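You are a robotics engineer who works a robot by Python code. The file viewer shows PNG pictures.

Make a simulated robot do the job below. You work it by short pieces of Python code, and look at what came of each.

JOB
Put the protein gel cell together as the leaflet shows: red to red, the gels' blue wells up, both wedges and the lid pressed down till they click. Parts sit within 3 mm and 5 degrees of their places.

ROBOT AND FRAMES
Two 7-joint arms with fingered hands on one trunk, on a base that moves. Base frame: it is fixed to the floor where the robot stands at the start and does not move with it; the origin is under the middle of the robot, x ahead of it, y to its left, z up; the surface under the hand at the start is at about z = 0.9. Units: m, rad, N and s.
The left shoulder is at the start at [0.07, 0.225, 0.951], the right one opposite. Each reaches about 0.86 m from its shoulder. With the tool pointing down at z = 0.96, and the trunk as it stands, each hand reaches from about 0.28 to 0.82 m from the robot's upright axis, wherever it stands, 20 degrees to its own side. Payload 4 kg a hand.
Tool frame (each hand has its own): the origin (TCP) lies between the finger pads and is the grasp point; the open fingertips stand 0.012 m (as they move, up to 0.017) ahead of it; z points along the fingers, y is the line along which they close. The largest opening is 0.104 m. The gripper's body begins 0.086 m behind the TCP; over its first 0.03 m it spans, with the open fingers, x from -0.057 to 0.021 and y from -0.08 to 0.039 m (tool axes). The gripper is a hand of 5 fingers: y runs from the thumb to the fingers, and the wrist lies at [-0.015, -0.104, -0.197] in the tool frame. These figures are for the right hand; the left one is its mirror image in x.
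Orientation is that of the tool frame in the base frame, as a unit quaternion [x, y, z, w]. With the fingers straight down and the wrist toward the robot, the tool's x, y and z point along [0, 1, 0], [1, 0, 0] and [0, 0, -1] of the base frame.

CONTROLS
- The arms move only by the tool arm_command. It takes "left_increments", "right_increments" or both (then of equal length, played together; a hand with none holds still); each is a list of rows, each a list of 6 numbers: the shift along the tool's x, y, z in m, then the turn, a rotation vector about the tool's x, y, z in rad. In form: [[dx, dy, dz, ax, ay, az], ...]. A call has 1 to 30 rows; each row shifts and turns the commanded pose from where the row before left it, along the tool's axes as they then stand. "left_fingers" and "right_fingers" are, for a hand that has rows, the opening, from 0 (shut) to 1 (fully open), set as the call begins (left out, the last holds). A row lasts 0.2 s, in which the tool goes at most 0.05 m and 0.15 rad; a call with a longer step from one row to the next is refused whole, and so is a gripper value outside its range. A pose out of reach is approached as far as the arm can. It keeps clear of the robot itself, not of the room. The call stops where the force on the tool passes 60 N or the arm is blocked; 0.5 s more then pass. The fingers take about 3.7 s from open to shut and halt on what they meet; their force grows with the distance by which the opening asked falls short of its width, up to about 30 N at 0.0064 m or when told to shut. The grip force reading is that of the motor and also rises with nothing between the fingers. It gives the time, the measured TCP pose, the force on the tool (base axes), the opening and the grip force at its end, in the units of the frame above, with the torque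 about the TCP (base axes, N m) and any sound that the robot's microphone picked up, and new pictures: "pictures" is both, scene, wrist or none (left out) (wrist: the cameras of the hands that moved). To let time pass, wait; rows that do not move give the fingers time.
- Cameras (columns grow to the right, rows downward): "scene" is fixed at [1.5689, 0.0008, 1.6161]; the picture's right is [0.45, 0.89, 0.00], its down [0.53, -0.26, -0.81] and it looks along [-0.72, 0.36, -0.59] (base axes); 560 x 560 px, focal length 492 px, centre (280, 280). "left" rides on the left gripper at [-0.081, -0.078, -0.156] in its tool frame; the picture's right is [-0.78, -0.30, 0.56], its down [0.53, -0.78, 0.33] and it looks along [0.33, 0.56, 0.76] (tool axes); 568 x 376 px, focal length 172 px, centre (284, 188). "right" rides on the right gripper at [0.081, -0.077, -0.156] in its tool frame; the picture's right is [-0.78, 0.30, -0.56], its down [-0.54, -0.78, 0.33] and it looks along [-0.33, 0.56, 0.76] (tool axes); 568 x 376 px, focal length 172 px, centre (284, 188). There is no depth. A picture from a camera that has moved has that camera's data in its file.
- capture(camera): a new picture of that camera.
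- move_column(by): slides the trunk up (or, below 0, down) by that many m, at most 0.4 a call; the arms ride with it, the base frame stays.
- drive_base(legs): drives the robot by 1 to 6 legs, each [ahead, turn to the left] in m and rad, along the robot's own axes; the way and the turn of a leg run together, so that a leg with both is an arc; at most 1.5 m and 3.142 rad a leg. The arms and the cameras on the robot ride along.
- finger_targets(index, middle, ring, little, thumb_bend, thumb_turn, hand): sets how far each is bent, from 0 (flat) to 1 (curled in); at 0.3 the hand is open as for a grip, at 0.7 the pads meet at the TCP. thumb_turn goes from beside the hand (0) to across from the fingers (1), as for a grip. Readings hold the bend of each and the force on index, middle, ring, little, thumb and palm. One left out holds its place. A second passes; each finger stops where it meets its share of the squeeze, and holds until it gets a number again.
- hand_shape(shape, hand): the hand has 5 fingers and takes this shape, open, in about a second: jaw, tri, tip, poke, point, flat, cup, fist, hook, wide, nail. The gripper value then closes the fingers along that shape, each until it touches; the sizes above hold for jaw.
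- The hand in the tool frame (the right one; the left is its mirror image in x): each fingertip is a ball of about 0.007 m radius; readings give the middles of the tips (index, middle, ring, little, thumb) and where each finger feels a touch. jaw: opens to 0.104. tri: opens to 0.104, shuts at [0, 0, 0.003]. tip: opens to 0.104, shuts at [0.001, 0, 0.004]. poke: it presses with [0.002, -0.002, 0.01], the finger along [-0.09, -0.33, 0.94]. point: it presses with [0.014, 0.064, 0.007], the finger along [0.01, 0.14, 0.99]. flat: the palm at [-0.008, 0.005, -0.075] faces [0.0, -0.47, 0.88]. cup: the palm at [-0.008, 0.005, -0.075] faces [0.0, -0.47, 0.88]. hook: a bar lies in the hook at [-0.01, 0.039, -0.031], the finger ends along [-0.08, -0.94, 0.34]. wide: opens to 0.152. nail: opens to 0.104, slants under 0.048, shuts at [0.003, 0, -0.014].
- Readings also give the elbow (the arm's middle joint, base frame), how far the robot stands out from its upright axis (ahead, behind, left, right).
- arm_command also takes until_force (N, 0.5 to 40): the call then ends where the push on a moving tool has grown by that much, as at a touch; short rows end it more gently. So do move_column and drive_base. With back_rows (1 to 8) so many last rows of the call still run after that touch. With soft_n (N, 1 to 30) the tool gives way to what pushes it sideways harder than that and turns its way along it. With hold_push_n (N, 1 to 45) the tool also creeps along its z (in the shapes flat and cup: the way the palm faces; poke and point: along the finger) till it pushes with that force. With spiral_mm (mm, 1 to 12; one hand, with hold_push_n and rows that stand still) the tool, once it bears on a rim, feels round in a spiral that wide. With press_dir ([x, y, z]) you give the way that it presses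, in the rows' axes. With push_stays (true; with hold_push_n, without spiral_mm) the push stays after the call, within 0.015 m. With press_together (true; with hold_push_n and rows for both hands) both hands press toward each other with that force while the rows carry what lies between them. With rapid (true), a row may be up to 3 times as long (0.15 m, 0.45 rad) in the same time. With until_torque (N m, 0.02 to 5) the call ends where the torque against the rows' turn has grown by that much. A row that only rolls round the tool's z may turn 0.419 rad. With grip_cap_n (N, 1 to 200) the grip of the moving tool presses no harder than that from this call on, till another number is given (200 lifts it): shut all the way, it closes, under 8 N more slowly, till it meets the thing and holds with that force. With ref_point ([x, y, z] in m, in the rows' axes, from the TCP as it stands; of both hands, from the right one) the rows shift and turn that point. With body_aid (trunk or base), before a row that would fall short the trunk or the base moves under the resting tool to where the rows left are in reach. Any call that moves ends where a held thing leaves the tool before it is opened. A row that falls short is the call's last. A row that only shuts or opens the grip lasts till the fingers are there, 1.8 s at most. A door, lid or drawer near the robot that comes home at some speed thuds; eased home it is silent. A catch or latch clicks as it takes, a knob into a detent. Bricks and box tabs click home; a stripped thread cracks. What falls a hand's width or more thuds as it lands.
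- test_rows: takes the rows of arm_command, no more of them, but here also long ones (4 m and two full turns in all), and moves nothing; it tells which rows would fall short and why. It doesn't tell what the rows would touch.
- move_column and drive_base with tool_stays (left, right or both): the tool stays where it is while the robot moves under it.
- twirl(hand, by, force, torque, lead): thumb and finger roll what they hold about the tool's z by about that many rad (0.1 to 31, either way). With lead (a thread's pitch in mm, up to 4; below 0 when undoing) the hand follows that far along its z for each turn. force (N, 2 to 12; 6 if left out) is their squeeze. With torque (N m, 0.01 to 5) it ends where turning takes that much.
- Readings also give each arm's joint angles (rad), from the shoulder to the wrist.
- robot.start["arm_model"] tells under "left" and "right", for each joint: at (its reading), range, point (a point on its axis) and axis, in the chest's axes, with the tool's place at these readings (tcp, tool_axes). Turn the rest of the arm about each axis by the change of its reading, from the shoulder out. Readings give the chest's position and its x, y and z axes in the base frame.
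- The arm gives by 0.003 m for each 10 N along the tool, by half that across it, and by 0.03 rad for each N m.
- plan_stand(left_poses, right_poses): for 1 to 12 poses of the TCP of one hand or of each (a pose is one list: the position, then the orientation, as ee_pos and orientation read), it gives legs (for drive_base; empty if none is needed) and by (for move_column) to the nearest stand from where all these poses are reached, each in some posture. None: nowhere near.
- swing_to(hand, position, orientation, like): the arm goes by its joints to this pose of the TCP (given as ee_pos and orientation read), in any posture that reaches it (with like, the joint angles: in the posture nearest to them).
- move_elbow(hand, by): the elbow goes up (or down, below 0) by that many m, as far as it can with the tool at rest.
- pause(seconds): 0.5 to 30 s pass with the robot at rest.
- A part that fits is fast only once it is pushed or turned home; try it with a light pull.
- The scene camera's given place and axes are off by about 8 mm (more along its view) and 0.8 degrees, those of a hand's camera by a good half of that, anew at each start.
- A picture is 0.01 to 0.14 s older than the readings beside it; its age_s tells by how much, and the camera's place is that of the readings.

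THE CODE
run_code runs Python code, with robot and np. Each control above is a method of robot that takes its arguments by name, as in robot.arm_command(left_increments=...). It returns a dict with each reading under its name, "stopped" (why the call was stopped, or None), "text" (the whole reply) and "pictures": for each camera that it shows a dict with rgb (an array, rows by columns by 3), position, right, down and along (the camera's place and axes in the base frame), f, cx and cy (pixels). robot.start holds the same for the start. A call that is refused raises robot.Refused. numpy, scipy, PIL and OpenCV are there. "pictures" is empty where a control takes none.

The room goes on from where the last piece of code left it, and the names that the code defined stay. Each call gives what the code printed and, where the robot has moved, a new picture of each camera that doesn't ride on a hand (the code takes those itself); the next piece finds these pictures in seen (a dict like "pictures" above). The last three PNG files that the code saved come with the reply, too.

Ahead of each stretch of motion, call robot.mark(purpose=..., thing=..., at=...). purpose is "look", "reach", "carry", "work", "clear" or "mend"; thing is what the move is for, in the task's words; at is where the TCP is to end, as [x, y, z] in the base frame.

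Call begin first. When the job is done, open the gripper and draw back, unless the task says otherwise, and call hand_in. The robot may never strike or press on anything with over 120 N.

Request:
begin()

```text
The code runs in /workdir/runs/start0.
time_s: 0.0
left_ee_pos: [0.439, 0.4247, 1.1439]
left_orientation: [0.707, 0.707, 0.0, -0.001]
left_force: [0.4, 0.0, 0.6]
left_moment: [-0.01, 0.02, -0.02]
left_gripper_width: 0.1035
left_gripper_force: 0.1
left_shape: jaw
left_bend: [0.3, 0.3, 0.3, 0.3, 0.3, 0.97]
left_finger forces: [0.0, 0.0, 0.0, 0.0, 0.1, 0.0]
left_fingertips: [[-0.0058, 0.0572, 0.0035], [0.0107, 0.0594, 0.0033], [0.0279, 0.0594, 0.0001], [0.043, 0.0573, -0.0181], [-0.0005, -0.059, 0.0019]]
left_joint angles: [2.299, 1.073, -1.204, 1.386, 1.527, -2.011, 0.311]
left_elbow: [0.197, 0.505, 1.0709]
right_ee_pos: [0.5821, -0.0081, 1.1855]
right_orientation: [0.707, 0.707, 0.0, -0.001]
right_force: [-0.7, 0.5, 0.0]
right_moment: [-0.01, 0.0, 0.0]
right_gripper_width: 0.1036
right_gripper_force: 0.0
right_shape: jaw
right_bend: [0.3, 0.3, 0.3, 0.3, 0.3, 0.97]
right_finger forces: [0.0, 0.0, 0.1, 0.0, 0.0, 0.1]
right_fingertips: [[0.0058, 0.0589, 0.0029], [-0.011, 0.059, 0.0033], [-0.0282, 0.0584, -0.0005], [-0.0432, 0.0573, -0.0196], [0.0003, -0.0593, 0.002]]
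right_joint angles: [2.325, -0.077, -1.332, 0.529, -1.717, 1.78, -2.539]
right_elbow: [0.3058, -0.1809, 1.1802]
trunk travel left (down, up): [-0.446, 0.494]
robot x, y, heading: [-0.0021, 0.0012, 0.002]
stands out: [0.658, 0.27, 0.575, 0.308]
chest position: [0.0001, 0.0003, 0.9499]
chest axes: [[1.0, 0.0, -0.0002], [0.0, 1.0, -0.0002], [0.0002, 0.0002, 1.0]]
at 0 s; pictures: scene
```

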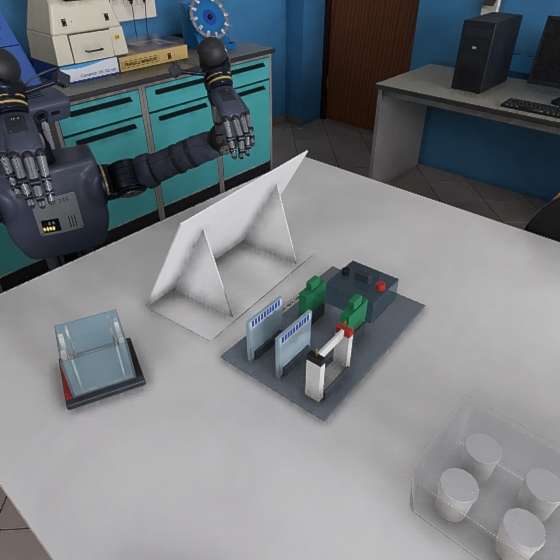

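```python
from PIL import Image
import os
print(os.getcwd())
print(robot.start.keys())
P={}
for c in ['scene','left','right']:
    r=robot.capture(camera=c)
    p=r['pictures'][c]; P[c]=p
    print(c,{k:v for k,v in p.items() if k!='rgb'})
    im=Image.fromarray(np.asarray(p['rgb']).astype('uint8'))
    im.resize((im.width*2,im.height*2),Image.LANCZOS).save(f'{c}0.png')
print(robot.start['arm_model'])
```

```text
/workdir/runs/start0
dict_keys(['stopped', 'text', 'time_s', 'left_ee_pos', 'left_orientation', 'left_force', 'left_moment', 'left_gripper_width', 'left_gripper_force', 'left_shape', 'left_bend', 'left_finger forces', 'left_fingertips', 'left_joint angles', 'left_elbow', 'right_ee_pos', 'right_orientation', 'right_force', 'right_moment', 'right_gripper_width', 'right_gripper_force', 'right_shape', 'right_bend', 'right_finger forces', 'right_fingertips', 'right_joint angles', 'right_elbow', 'trunk travel left (down, up)', 'robot x, y, heading', 'stands out', 'chest position', 'chest axes', 'pictures', 'arm_model'])
scene {'position': array([1.5689e+00, 8.0000e-04, 1.6161e+00]), 'right': array([0.4467, 0.8947, 0.    ]), 'down': array([ 0.5268, -0.2631, -0.8082]), 'along': array([-0.7231,  0.3611, -0.5889]), 'f': 492.4, 'cx': 280.0, 'cy': 280.0, 'age_s': 0.089}
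left {'position': array([0.3615, 0.343 , 1.2993]), 'right': array([-0.2959, -0.7762, -0.5569]), 'down': array([-0.7774,  0.5343, -0.3318]), 'along': array([ 0.5551,  0.3348, -0.7614]), 'f': 172.0, 'cx': 284.0, 'cy': 188.0, 'age_s': 0.078}
right {'position': array([0.5027, 0.0731, 1.3427]), 'right': array([ 0.2969, -0.7752,  0.5576]), 'down': array([-0.7766, -0.5358, -0.3314]), 'along': array([ 0.5557, -0.3347, -0.7611]), 'f': 172.0, 'cx': 284.0, 'cy': 188.0, 'age_s': 0.069}
{'left': {'at': [2.29912, 1.07285, -1.20375, 1.38579, 1.52716, -2.0101, 0.31067], 'range': [[-1.15192, 2.96706], [-0.40143, 2.56563], [-2.56563, 2.56563], [0.03491, 2.51327], [-2.86234, 2.86234], [-2.00713, 2.00713], [-3.00197, 3.00197]], 'point': [[0.0698, 0.1548, 0.0001], [0.0698, 0.2248, 0.0001], [0.1051, 0.3118, 0.0316], [0.1949, 0.5058, 0.1214], [0.2434, 0.4972, 0.2098], [0.3345, 0.4389, 0.3907], [0.3676, 0.4389, 0.3468]], 'axis': [[0.0, -1.0, -0.0002], [-0.6658, -0.0002, 0.7461], [-0.3564, -0.8785, -0.3182], [0.8567, -0.1713, -0.4866], [-0.4322, 0.2767, -0.8583], [-0.2441, -0.9521, -0.1841], [-0.6019, -0.0001, 0.7986]], 'slides': [False, False, False, False, False, False, False], 'tcp': [0.439, 0.4239, 0.1935], 'tool_axes': [[0.0, 1.0, 0.0001], [1.0, 0.0, 0.0001], [0.0001, 0.0001, -1.0]]}, 'right': {'at': [2.32408, -0.07732, -1.33099, 0.52814, -1.71758, 1.77936, -2.53876], 'range': [[-1.15192, 2.96706], [-0.40143, 2.56563], [-2.56563, 2.56563], [0.03491, 2.51327], [-2.86234, 2.86234], [-2.00713, 2.00713], [-3.00197, 3.00197]], 'point': [[0.0698, -0.1552, 0.0], [0.0698, -0.2252, 0.0], [0.1418, -0.2176, 0.0676], [0.3055, -0.1804, 0.2276], [0.368, -0.1413, 0.2969], [0.4774, -0.0244, 0.434], [0.5105, -0.0244, 0.3901]], 'axis': [[0.0, -1.0, -0.0002], [0.6841, 0.0002, -0.7294], [0.7272, 0.0771, 0.6821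], [-0.6512, -0.2369, 0.721], [0.5187, 0.5546, 0.6507], [-0.4528, 0.8238, -0.3412], [0.602, 0.0002, -0.7985]], 'slides': [False, False, False, False, False, False, False], 'tcp': [0.5819, -0.0094, 0.2368], 'tool_axes': [[-0.0001, 1.0, 0.0002], [1.0, 0.0001, 0.0003], [0.0003, 0.0002, -1.0]]}}
at 0 s; pictures: scene0.png, left0.png, right0.png
```

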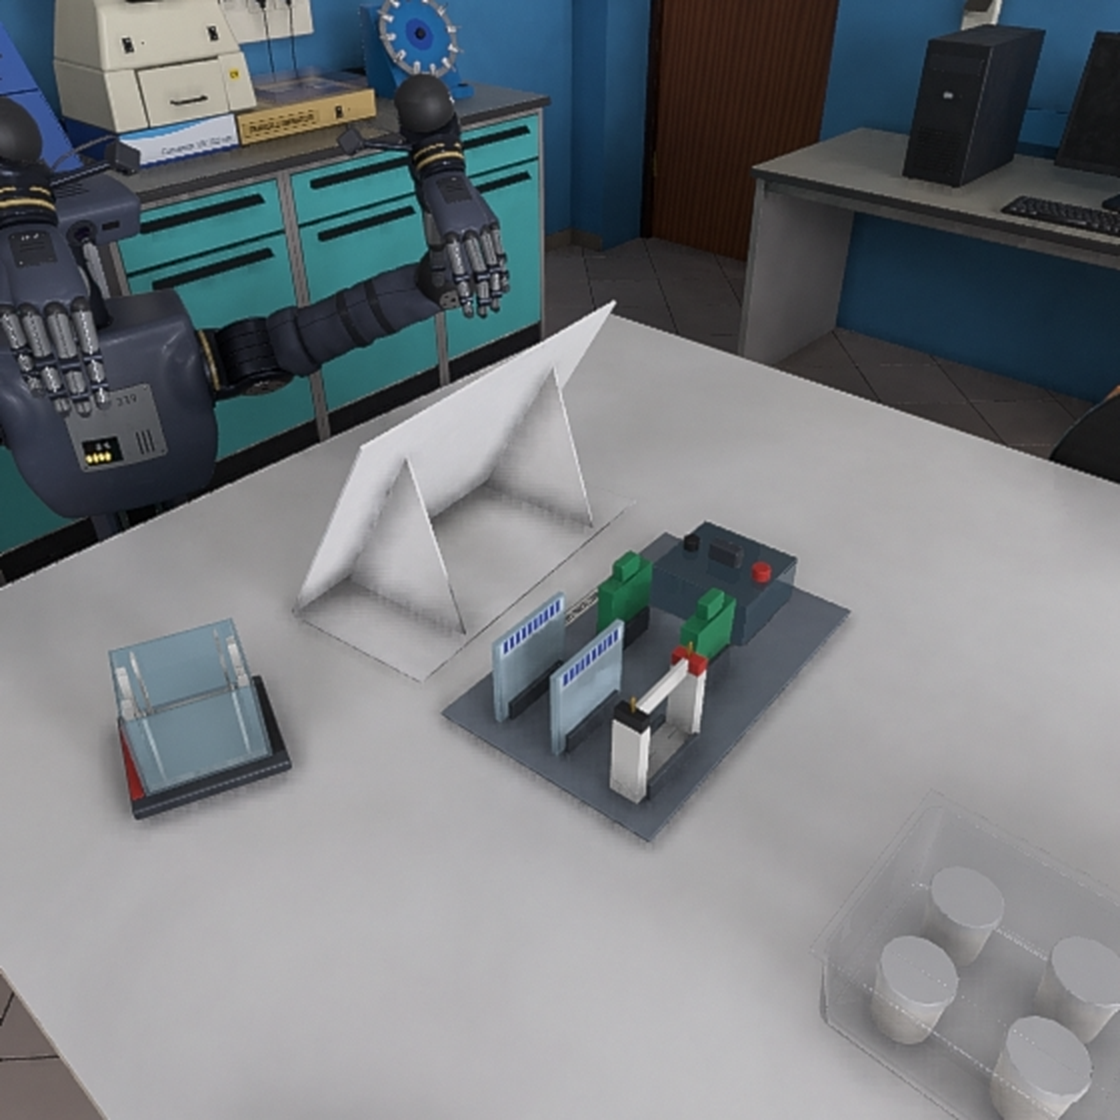

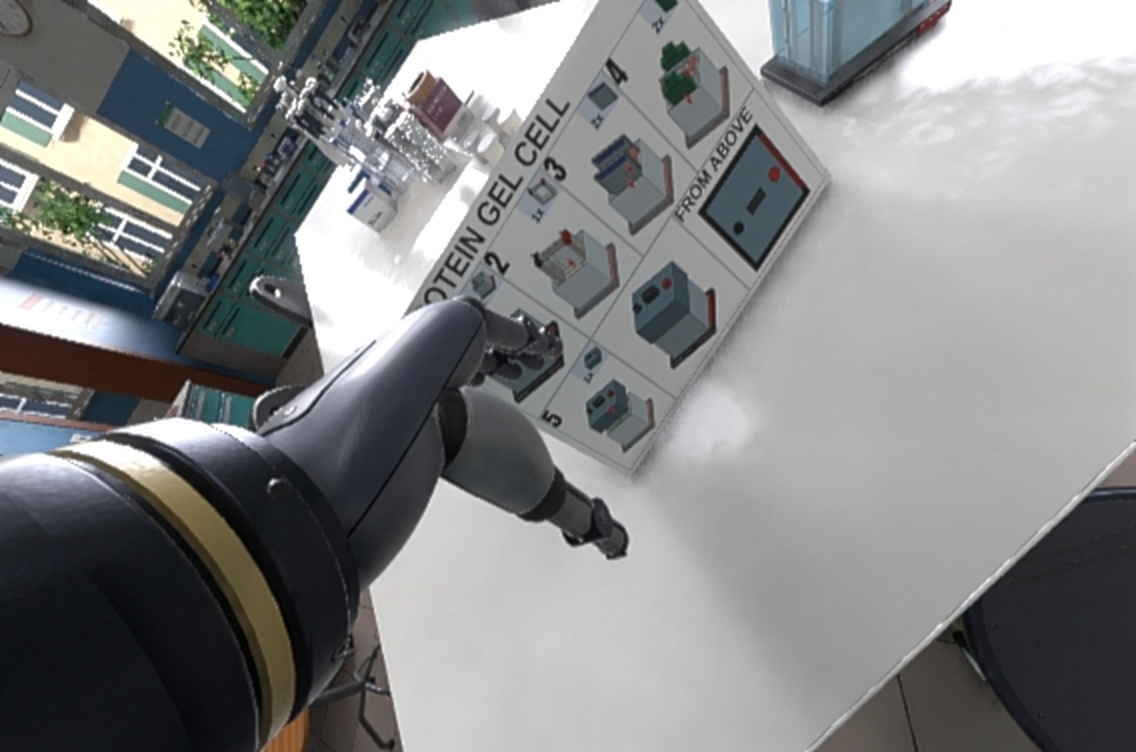

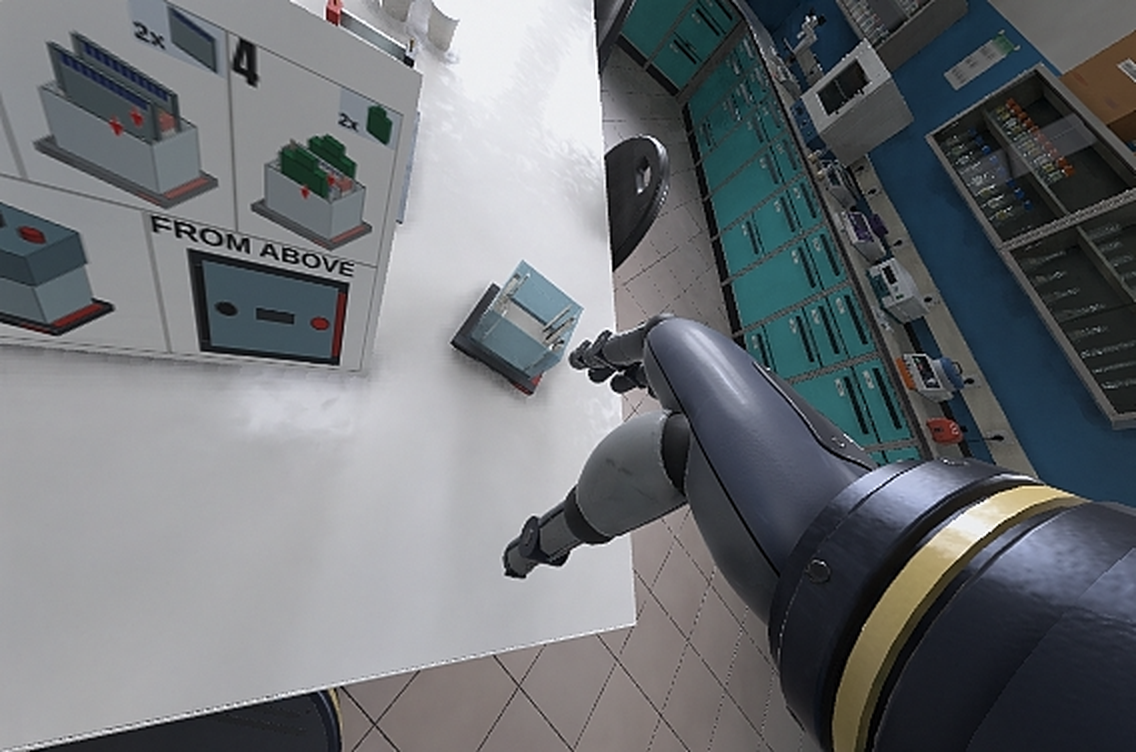

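```python
import cv2
from scipy.spatial.transform import Rotation as Rot
from PIL import ImageDraw
np.set_printoptions(precision=4,suppress=True,linewidth=160)
def cap(c,n=6):
    ps=[robot.capture(camera=c)['pictures'][c] for _ in range(n)]
    p=dict(ps[-1]); p['rgb']=np.mean([np.asarray(q['rgb']).astype(float) for q in ps],0)
    for k in ['position','right','down','along']: p[k]=np.mean([np.array(q[k]) for q in ps],0)
    return p
def ray(p,u,v):
    d=np.array(p['along'])+np.array(p['right'])*(u-p['cx'])/p['f']+np.array(p['down'])*(v-p['cy'])/p['f']
    return np.array(p['position']),d/np.linalg.norm(d)
def onz(p,u,v,z):
    o,d=ray(p,u,v); return o+d*(z-o[2])/d[2]
def proj(p,X):
    X=np.asarray(X,float)-np.array(p['position'])
    z=X@np.array(p['along'])
    return np.stack([p['cx']+p['f']*(X@np.array(p['right']))/z,p['cy']+p['f']*(X@np.array(p['down']))/z],-1)
def tri(obs):
    A=np.zeros((3,3));b=np.zeros(3)
    for p,u,v in obs:
        o,d=ray(p,u,v);M=np.eye(3)-np.outer(d,d);A+=M;b+=M@o
    X=np.linalg.solve(A,b)
    return X,[np.round(proj(p,X)-[u,v],1) for p,u,v in obs]
def crop(p,box,s,name,grid=10,lines=None,gain=1.0,gamma=1.0):
    # continuous coords: pixel i covers [i,i+1)
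    a=np.clip(255*(np.asarray(p['rgb'])/255.*gain)**gamma,0,255).astype('uint8')
    im=Image.fromarray(a).crop(box); im=im.resize((im.width*s,im.height*s),Image.BICUBIC)
    d=ImageDraw.Draw(im)
    if grid:
        for u in range(-(-box[0]//grid)*grid,box[2],grid):
            d.line([((u-box[0])*s,0),((u-box[0])*s,8)],fill='yellow'); d.text(((u-box[0])*s+2,8),str(u),fill='yellow')
            for v in range(-(-box[1]//grid)*grid,box[3],grid):
                x,y=(u-box[0])*s,(v-box[1])*s; d.ellipse([x-1,y-1,x+1,y+1],fill='yellow')
        for v in range(-(-box[1]//grid)*grid,box[3],grid):
            d.line([(0,(v-box[1])*s),(8,(v-box[1])*s)],fill='yellow'); d.text((10,(v-box[1])*s-4),str(v),fill='yellow')
    if lines is not None:
        for L in lines:
            uv=(proj(p,np.array(L[:2]))-box[:2])*s
            d.line([tuple(uv[0]),tuple(uv[1])],fill=L[2] if len(L)>2 else 'magenta')
    im.save(name); return im
def lookat(p,X,f,size,name=None,up=(0,0,1)):
    a=np.array(X,float)-p['position'];a/=np.linalg.norm(a)
    r=np.cross(a,up);r/=np.linalg.norm(r);dn=np.cross(a,r)
    W,H=size
    uu,vv=np.meshgrid(np.arange(W)+.5,np.arange(H)+.5)
    D=a+r*((uu-W/2)/f)[...,None]+dn*((vv-H/2)/f)[...,None]
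    m=proj(p,D+p['position']).astype('float32')-.5
    o=cv2.remap(np.asarray(p['rgb']).astype('float32'),m[...,0],m[...,1],cv2.INTER_CUBIC)
    q=dict(rgb=np.clip(o,0,255),position=p['position'],right=r,down=dn,along=a,f=f,cx=W/2,cy=H/2)
    if name: Image.fromarray(q['rgb'].astype('uint8')).save(name)
    return q
S0=cap('scene',10);L0=cap('left');R0=cap('right')
crop(S0,(210,240,440,430),5,'a.png')
crop(S0,(40,295,160,420),9,'b.png')
o,d=ray(L0,310,110)
lookat(L0,o+d,800,(1100,800),'c.png');
```

```text
at 0 s; pictures: a.png, b.png, c.png
```

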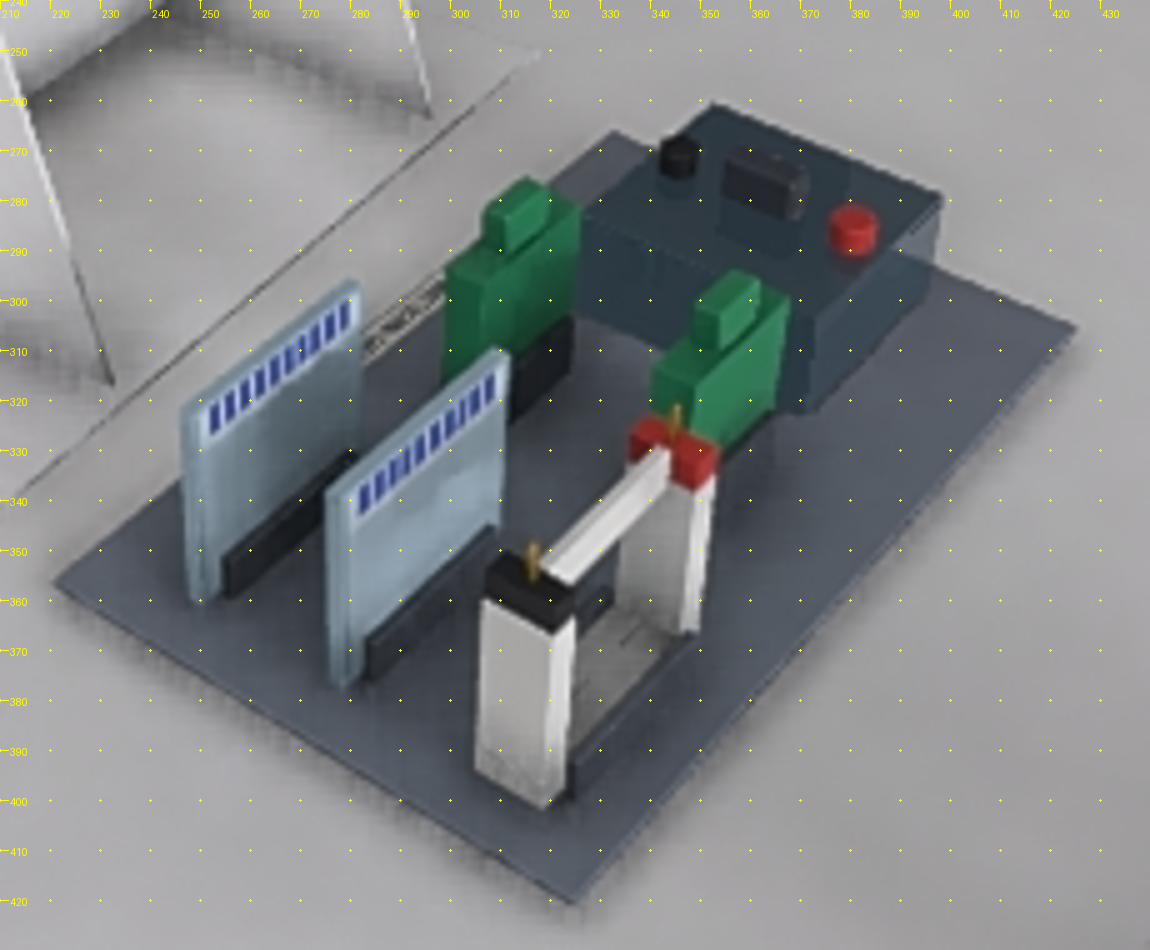

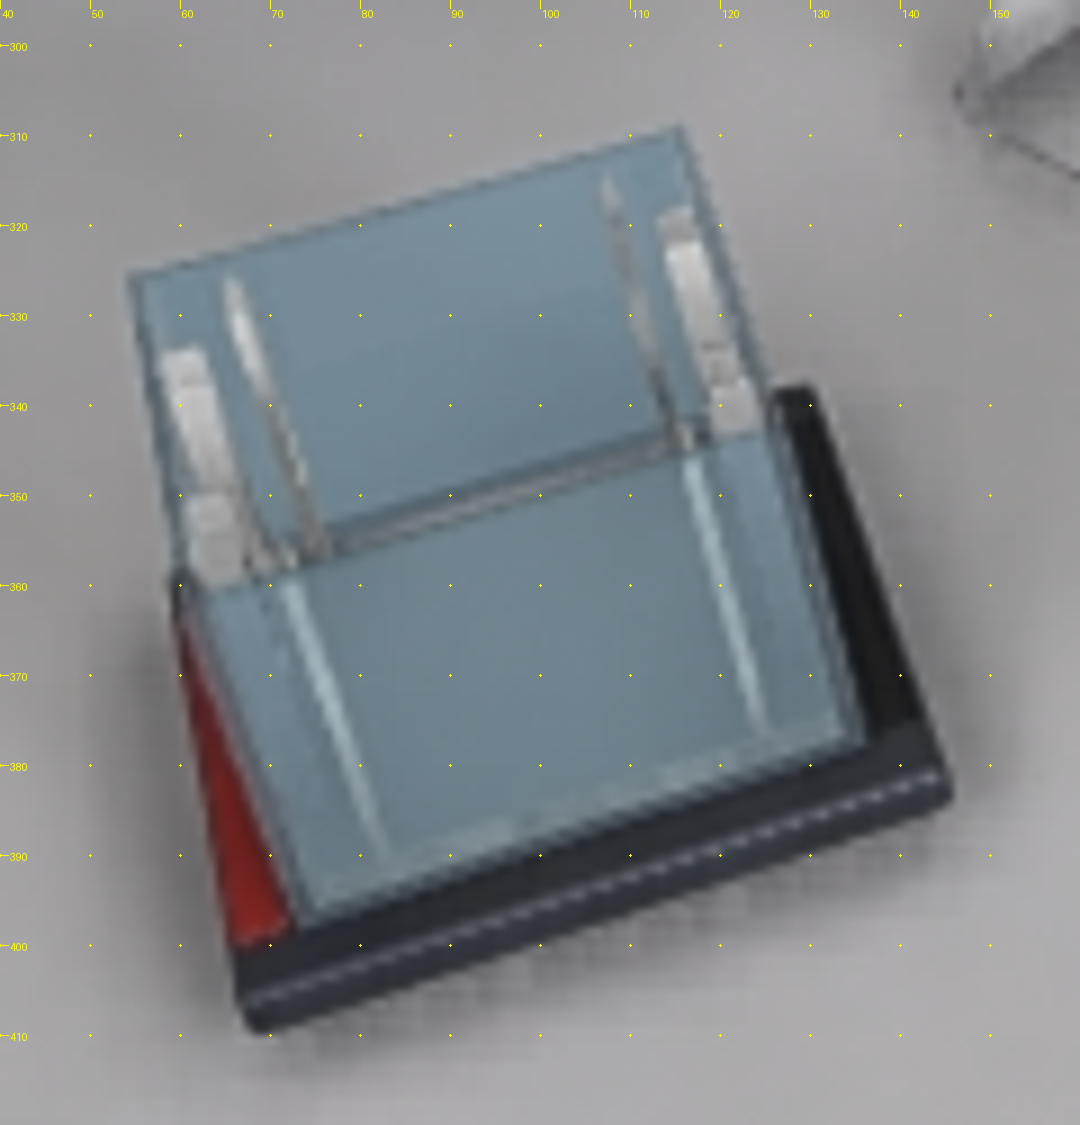

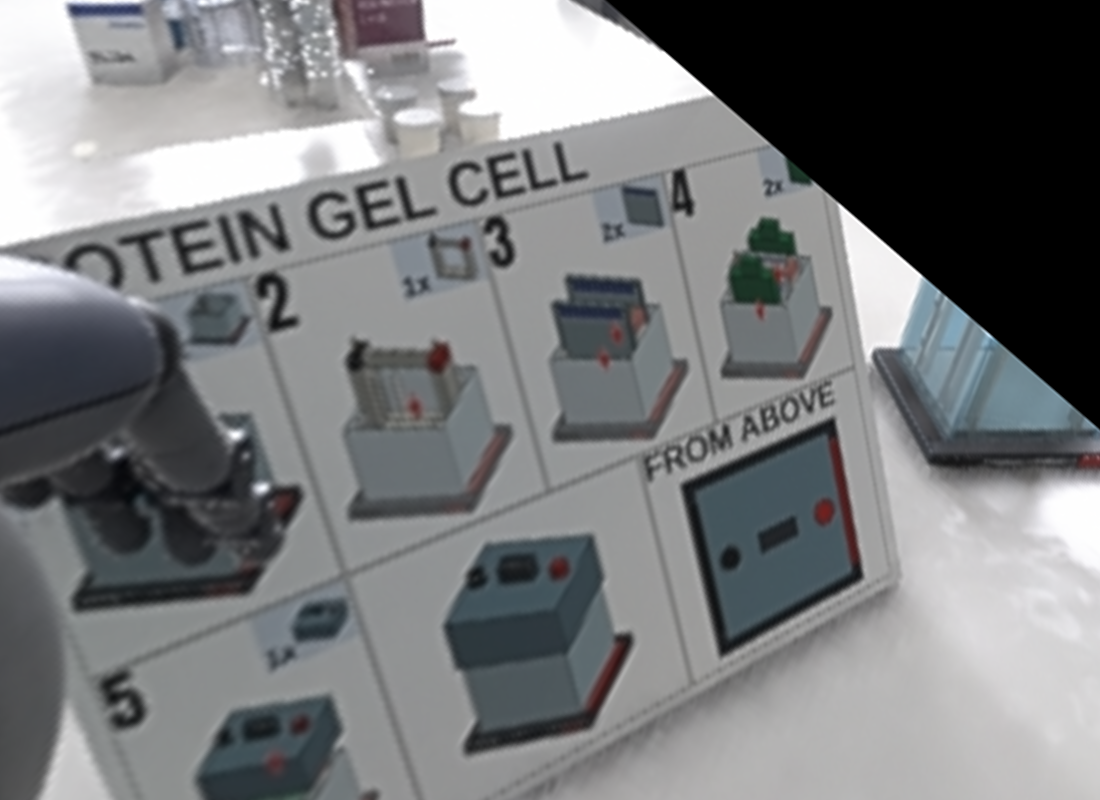

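```python
crop(R0,(0,0,220,190),5,'a.png',grid=0,gain=1.4)
crop(R0,(215,120,305,205),12,'b.png')
crop(L0,(375,0,485,65),10,'c.png')
for n,(u,v) in dict(matA=(221,356),matB=(324.5,420.5),matC=(425,305.5),matD=(333,266),tankb1=(68,410),tankb2=(146,384.5),lf1=(146,305),lf2=(211,341),lf3=(318,251)).items():
    print(n,onz(S0,u,v,0.9))
```

```text
matA [0.8712 0.2148 0.9   ]
matB [1.1037 0.3214 0.9   ]
matC [0.9283 0.6944 0.9   ]
matD [0.6958 0.589  0.9   ]
tankb1 [ 0.8759 -0.0827  0.9   ]
tankb2 [0.8788 0.059  0.9   ]
lf1 [0.6391 0.1193 0.9   ]
lf2 [0.8202 0.2119 0.9   ]
lf3 [0.6169 0.5904 0.9   ]
at 0 s; pictures: a.png, b.png, c.png
```

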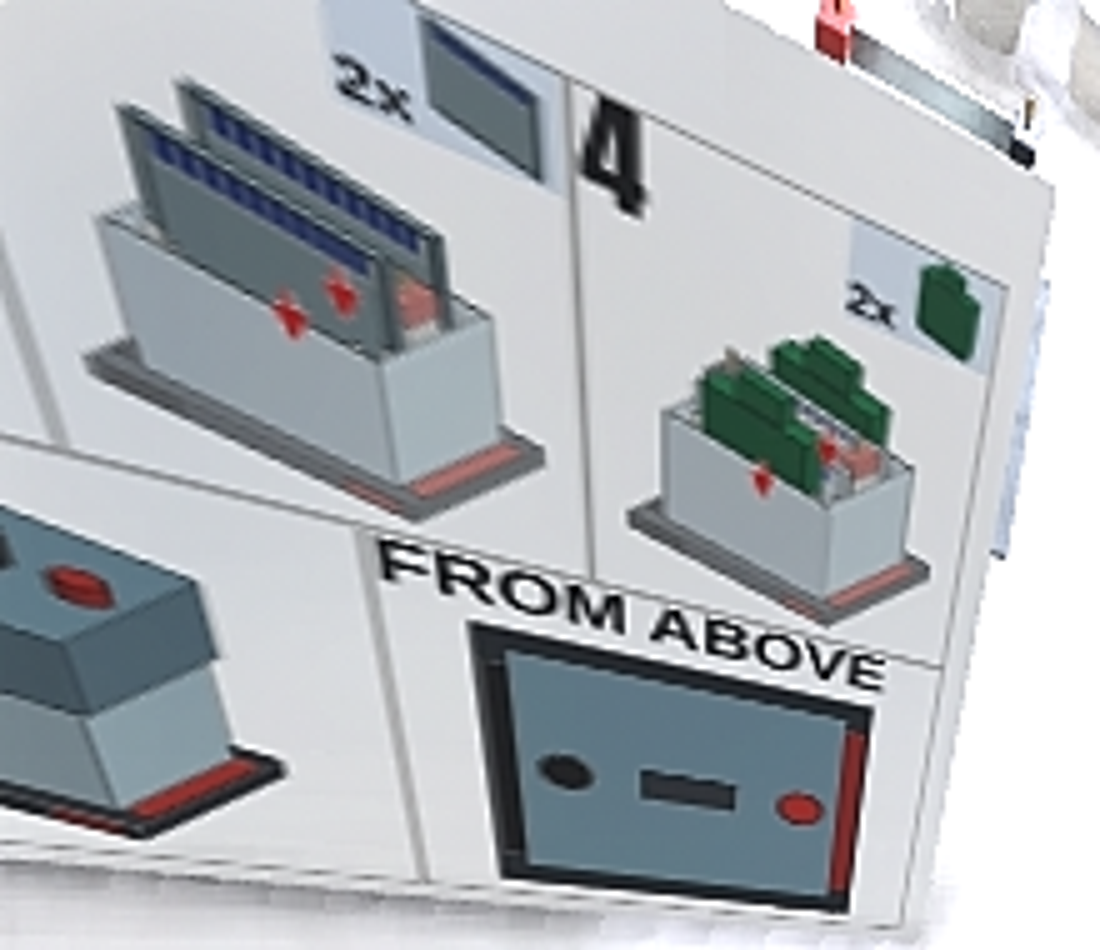

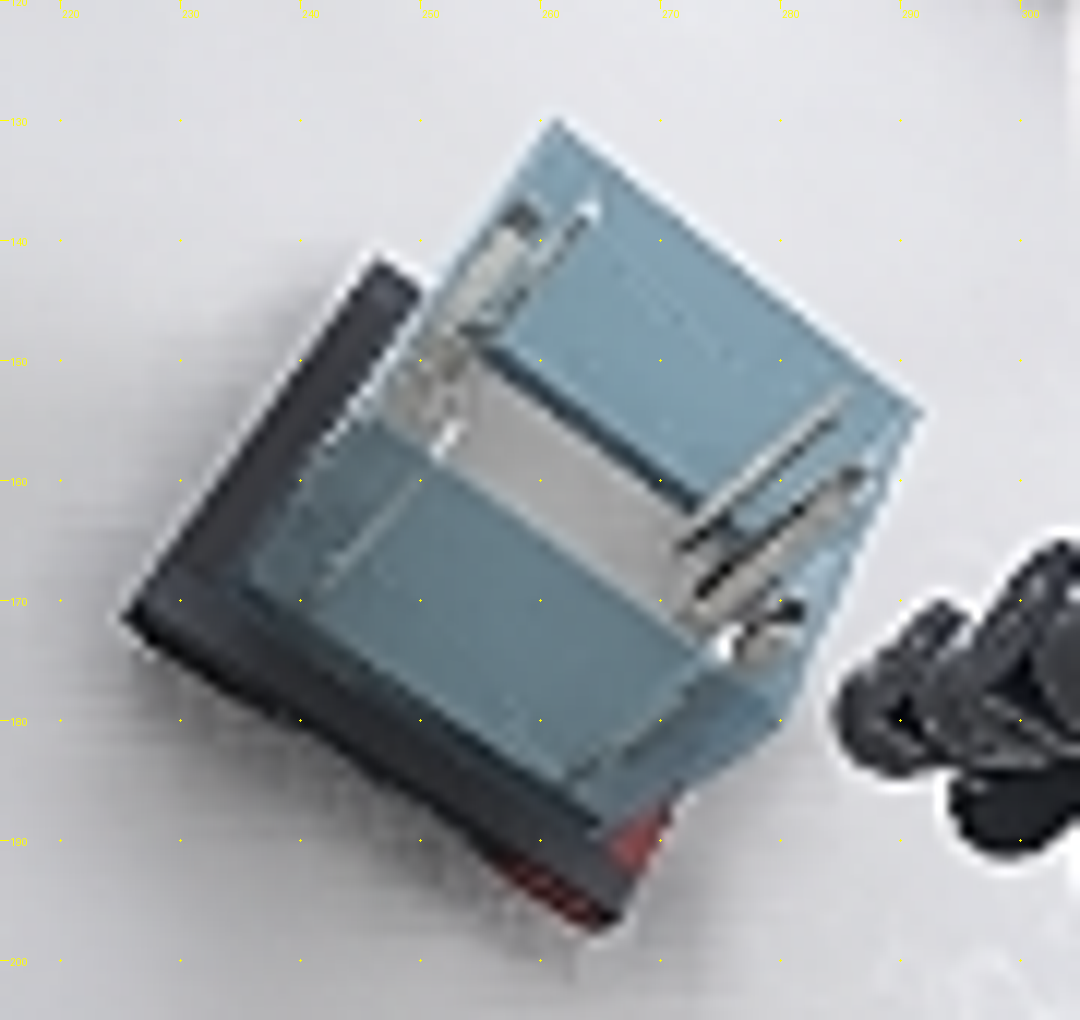

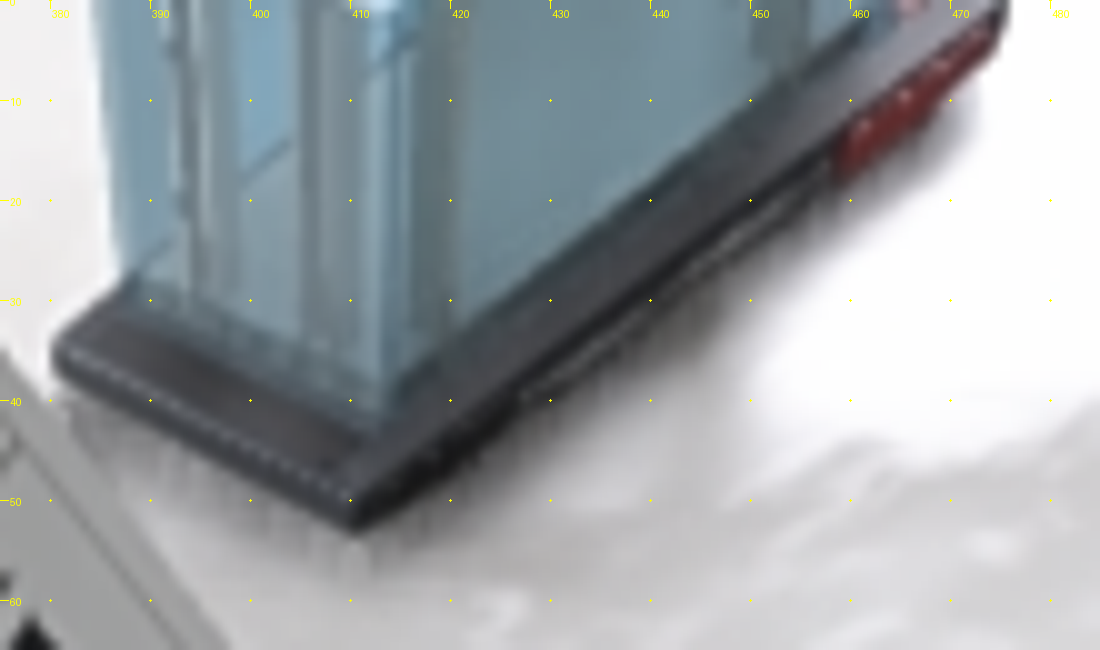

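```python
for n,(u,v) in dict(e1=(0,294),corner=(308,157),e2=(560,241),e3=(0,485),e4=(52,560)).items():
    print('S',n,onz(S0,u,v,0.9))
for n,(u,v) in dict(c=(318,312),e1=(0,374),e2=(297,0),e3=(305,130)).items():
    print('R',n,onz(R0,u,v,0.9))
for n,(u,v) in dict(e1=(403,376),e2=(568,222),e3=(203,376),c=(147,116),c2=(205,20)).items():
    print('L',n,onz(L0,u,v,0.9))
def top(p,z,xr,yr,res):
    xs=np.arange(xr[1],xr[0],-res);ys=np.arange(yr[1],yr[0],-res)
    Y,X=np.meshgrid(ys,xs);W=np.stack([X,Y,np.full_like(X,z)],-1)
    m=(proj(p,W)-.5).astype('float32'); bad=((W-p['position'])@p['along'])<=0; m[bad]=-10
    return np.clip(cv2.remap(np.asarray(p['rgb']).astype('float32'),m[...,0],m[...,1],cv2.INTER_CUBIC),0,255).astype('uint8')
ims=[]
for p in (S0,L0,R0):
    im=Image.fromarray(top(p,0.9,(0,2.2),(-0.6,1.4),0.004));d=ImageDraw.Draw(im)
    for x in np.arange(0,2.21,.2):
        for y in np.arange(-.6,1.41,.2):
            a,b=(1.4-y)/.004,(2.2-x)/.004; d.ellipse([a-1,b-1,a+1,b+1],fill='red')
        d.text((2,(2.2-x)/.004-10),f'{x:.1f}',fill='yellow')
    for y in np.arange(-.6,1.41,.2): d.text(((1.4-y)/.004,2),f'{y:.1f}',fill='yellow')
    ims.append(np.array(im))
Image.fromarray(np.hstack(ims)).save('a.png')
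crop(L0,(380,200,568,376),5,'b.png',grid=20,gamma=0.6)
crop(R0,(0,280,400,376),3,'c.png',grid=20,gamma=0.6)
# tank top corners
print(tri([(S0,54,325.3),(R0,280,180.5)]))
print(tri([(S0,116,308.7),(R0,244.5,154.5)]))
print(tri([(S0,127,343),(R0,261.3,129.7)]))
print(tri([(S0,60,362),(R0,292.2,154.3)]))
```

```text
S e1 [ 0.4429 -0.1808  0.9   ]
S corner [0.0344 0.8847 0.9   ]
S e2 [0.872 1.216 0.9  ]
S e3 [ 0.9825 -0.1982  0.9   ]
S e4 [ 1.1384 -0.1377  0.9   ]
R c [ 0.5298 -0.3618  0.9   ]
R e1 [0.3347 0.1525 0.9   ]
R e2 [2.2736 0.3118 0.9   ]
R e3 [ 1.153  -0.1163  0.9   ]
L e1 [0.2294 0.444  0.9   ]
L e2 [0.3416 0.1507 0.9   ]
L e3 [0.2896 0.9381 0.9   ]
L c [2.8524 1.9707 0.9   ]
L c2 [3.5517 0.7157 0.9   ]
(array([ 0.7616, -0.0622,  1.0056]), [array([2.9, 0. ]), array([1.6, 1. ])])
(array([0.7629, 0.0492, 1.0066]), [array([ 1.4, -0.3]), array([0.9, 0.7])])
(array([0.8674, 0.0469, 1.0047]), [array([ 1.4, -0.4]), array([0.7, 0.6])])
(array([ 0.8663, -0.065 ,  1.006 ]), [array([ 2.4, -0.1]), array([1.1, 0.7])])
at 0 s; pictures: a.png, b.png, c.png
```

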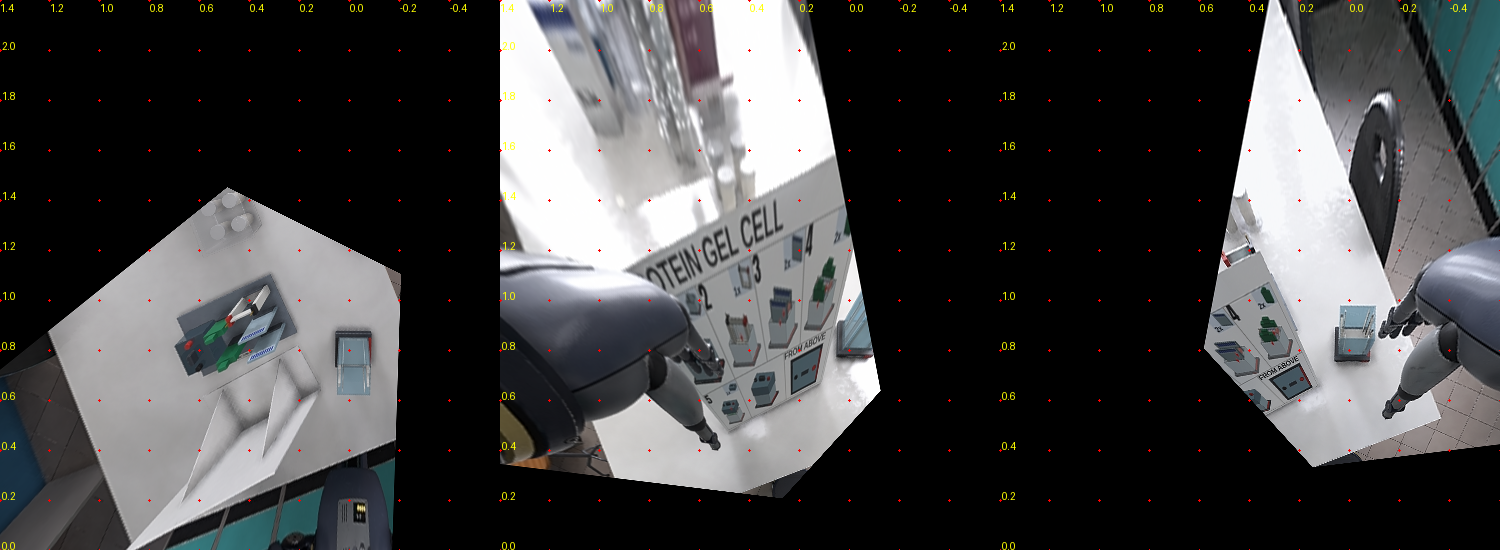

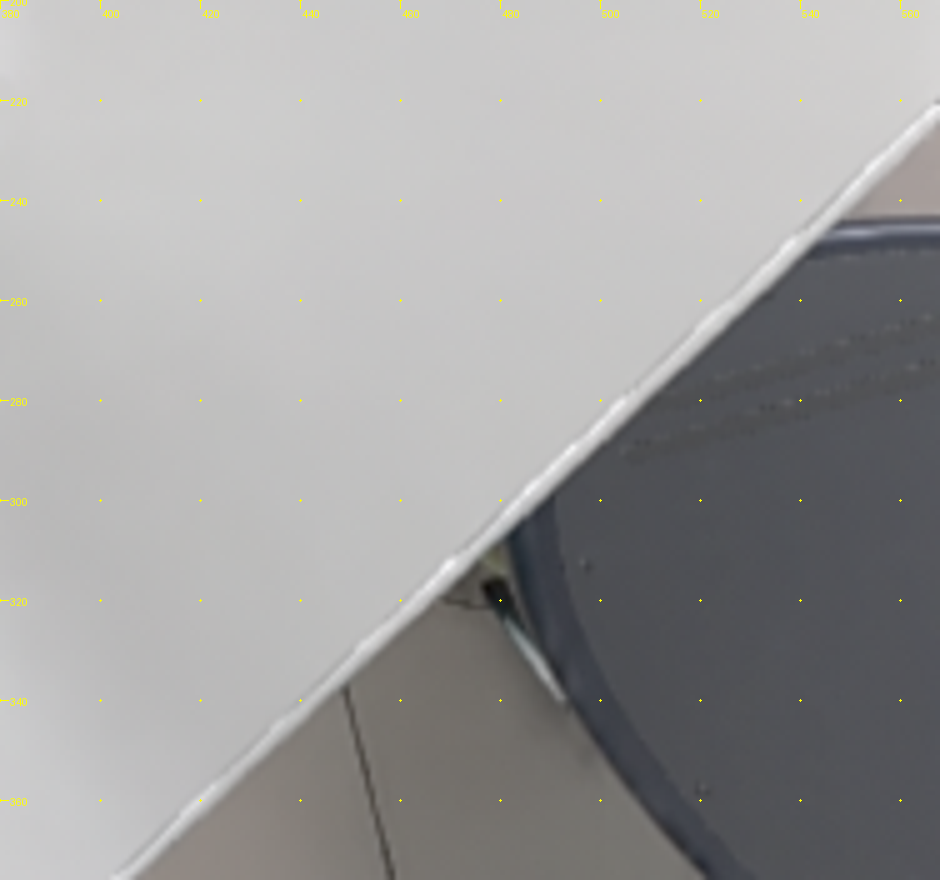

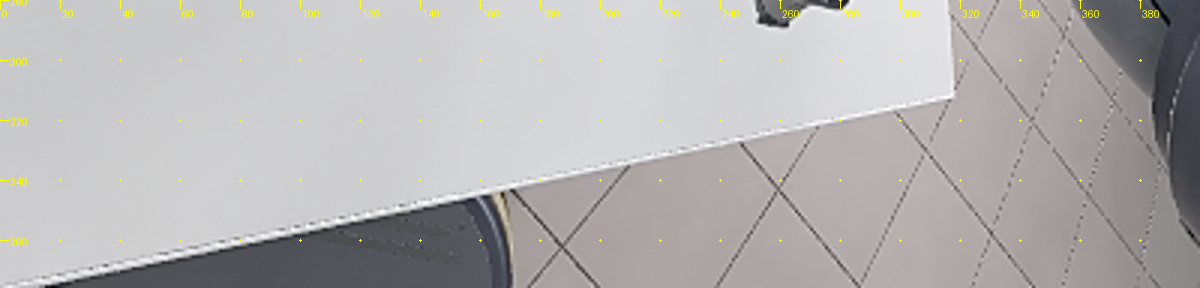

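```python
def height(p,bot,topuv,z0=0.902):
    B=onz(p,*bot,z0); zs=np.arange(z0,z0+.4,.0005)
    e=np.linalg.norm(proj(p,np.c_[np.full_like(zs,B[0]),np.full_like(zs,B[1]),zs])-topuv,axis=1)
    return B,zs[e.argmin()],e.min()
print('gel1',height(S0,(250,360.5),(248.5,323)))
print('gel2',height(S0,(278.5,377.5),(278,339.5)))
print('core',height(S0,(318.5,401.5),(320.7,360.5)))
print('lid',height(S0,(372,323),(373,304)))
C0=np.array([0.53,-0.362]);th=np.radians(21);U=np.array([np.cos(th),np.sin(th)]);V=np.array([-U[1],U[0]])
def ab(X): return np.array([(X[:2]-C0)@U,(X[:2]-C0)@V])
for n,(u,v,z) in dict(g1n=(247.5,322,.99),g1f=(281,296.5,.99),g2n=(277,338.5,.99),g2f=(310,310,.99),pinB=(316.7,355,1.0),pinR=(345.3,327,1.0),w1=(313,280,.99),w2=(355.5,298,.99),
   l1=(373,304,.95),l2=(398.5,279,.95),l3=(353,260.5,.95),lh=(363,273,.968),lr=(380.7,283.5,.962),lb=(345.7,269.5,.962)).items():
    X=onz(S0,u,v,z);print(n,X,ab(X))
X,e=tri([(S0,180.5,223.5),(R0,211,37)]);print('leaf top right',X,e,ab(X))
X2=onz(S0,307.5,150.5,X[2]);print('leaf top left',X2,ab(X2))
X,e=tri([(S0,146.5,305.5),(R0,185,190),(L0,416,90)]);print('leaf bot right',X,e,ab(X))
def Rdown(yaw):  # tool z down, tool y at heading yaw (deg)
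    a=np.radians(yaw); y=np.array([np.cos(a),np.sin(a),0]); z=np.array([0,0,-1.]); return np.c_[np.cross(y,z),y,z]
def pose(p,R): return list(map(float,p))+list(map(float,Rot.from_matrix(R).as_quat()))
for nm,ps in dict(core=[pose([1.035,.38,1.0],Rdown(24.6))],gel=[pose([.885,.305,.98],Rdown(24.6)),pose([.815,0,1.1],Rdown(0))],lid=[pose([.84,.57,.96],Rdown(114.6))]).items():
    print(nm,robot.plan_stand(left_poses=ps)['text'])
    print(nm,robot.plan_stand(right_poses=ps)['text'])
crop(S0,(0,20,280,310),4,'a.png',grid=20,gamma=.7)
crop(L0,(90,150,260,376),5,'b.png',grid=20,gamma=.6)
crop(R0,(280,0,450,170),6,'c.png',grid=20,gamma=.6);
```

```text
gel1 (array([0.9111, 0.2618, 0.902 ]), np.float64(1.001499999999989), np.float64(0.3625690434080076))
gel2 (array([0.9776, 0.2928, 0.902 ]), np.float64(1.0019999999999891), np.float64(0.43477676105113194))
core (array([1.0633, 0.3325, 0.902 ]), np.float64(1.0079999999999885), np.float64(0.6739977673340078))
lid (array([0.9261, 0.5479, 0.902 ]), np.float64(0.9549999999999942), np.float64(1.7690737132216696))
g1n [0.8954 0.2669 0.99  ] [0.5665 0.4562]
g1f [0.8528 0.3607 0.99  ] [0.5603 0.559 ]
g2n [0.9626 0.2973 0.99  ] [0.6402 0.4605]
g2f [0.9176 0.3928 0.99  ] [0.6324 0.5658]
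pinB [1.0414 0.3363 1.    ] [0.7277 0.4686]
pinR [1.0013 0.4213 1.    ] [0.7208 0.5624]
w1 [0.832  0.4485 0.99  ] [0.5723 0.6484]
w2 [0.9257 0.4955 0.99  ] [0.6767 0.6588]
l1 [0.919  0.5492 0.95  ] [0.6897 0.7113]
l2 [0.8694 0.6552 0.95  ] [0.6814 0.828 ]
l3 [0.7583 0.6038 0.95  ] [0.5592 0.8199]
lh [0.8334 0.5796 0.968 ] [0.6207 0.7703]
lr [0.8781 0.5972 0.962 ] [0.6687 0.7708]
lb [0.7969 0.557  0.962 ] [0.5785 0.7623]
leaf top right [0.7795 0.1899 1.1672] [array([-0.5,  0.4]), array([-0.6, -1. ])] [0.4307 0.4259]
leaf top left [0.571  0.5736 1.1672] [0.3735 0.8588]
leaf bot right [0.6565 0.1189 0.9103] [array([0.5, 0.4]), array([-0.5, -2.3]), array([ 3.5, -0.3])] [0.2905 0.4036]
core legs: None
by: None
core legs: None
by: None
gel legs: [[0.15, 0.0], [0.0, -0.262]]
by: 0.2
gel legs: [[0.15, 0.0], [0.0, 1.047]]
by: 0.2
lid legs: None
by: None
lid legs: None
by: None
at 0 s; pictures: scene, a.png, b.png, c.png
```

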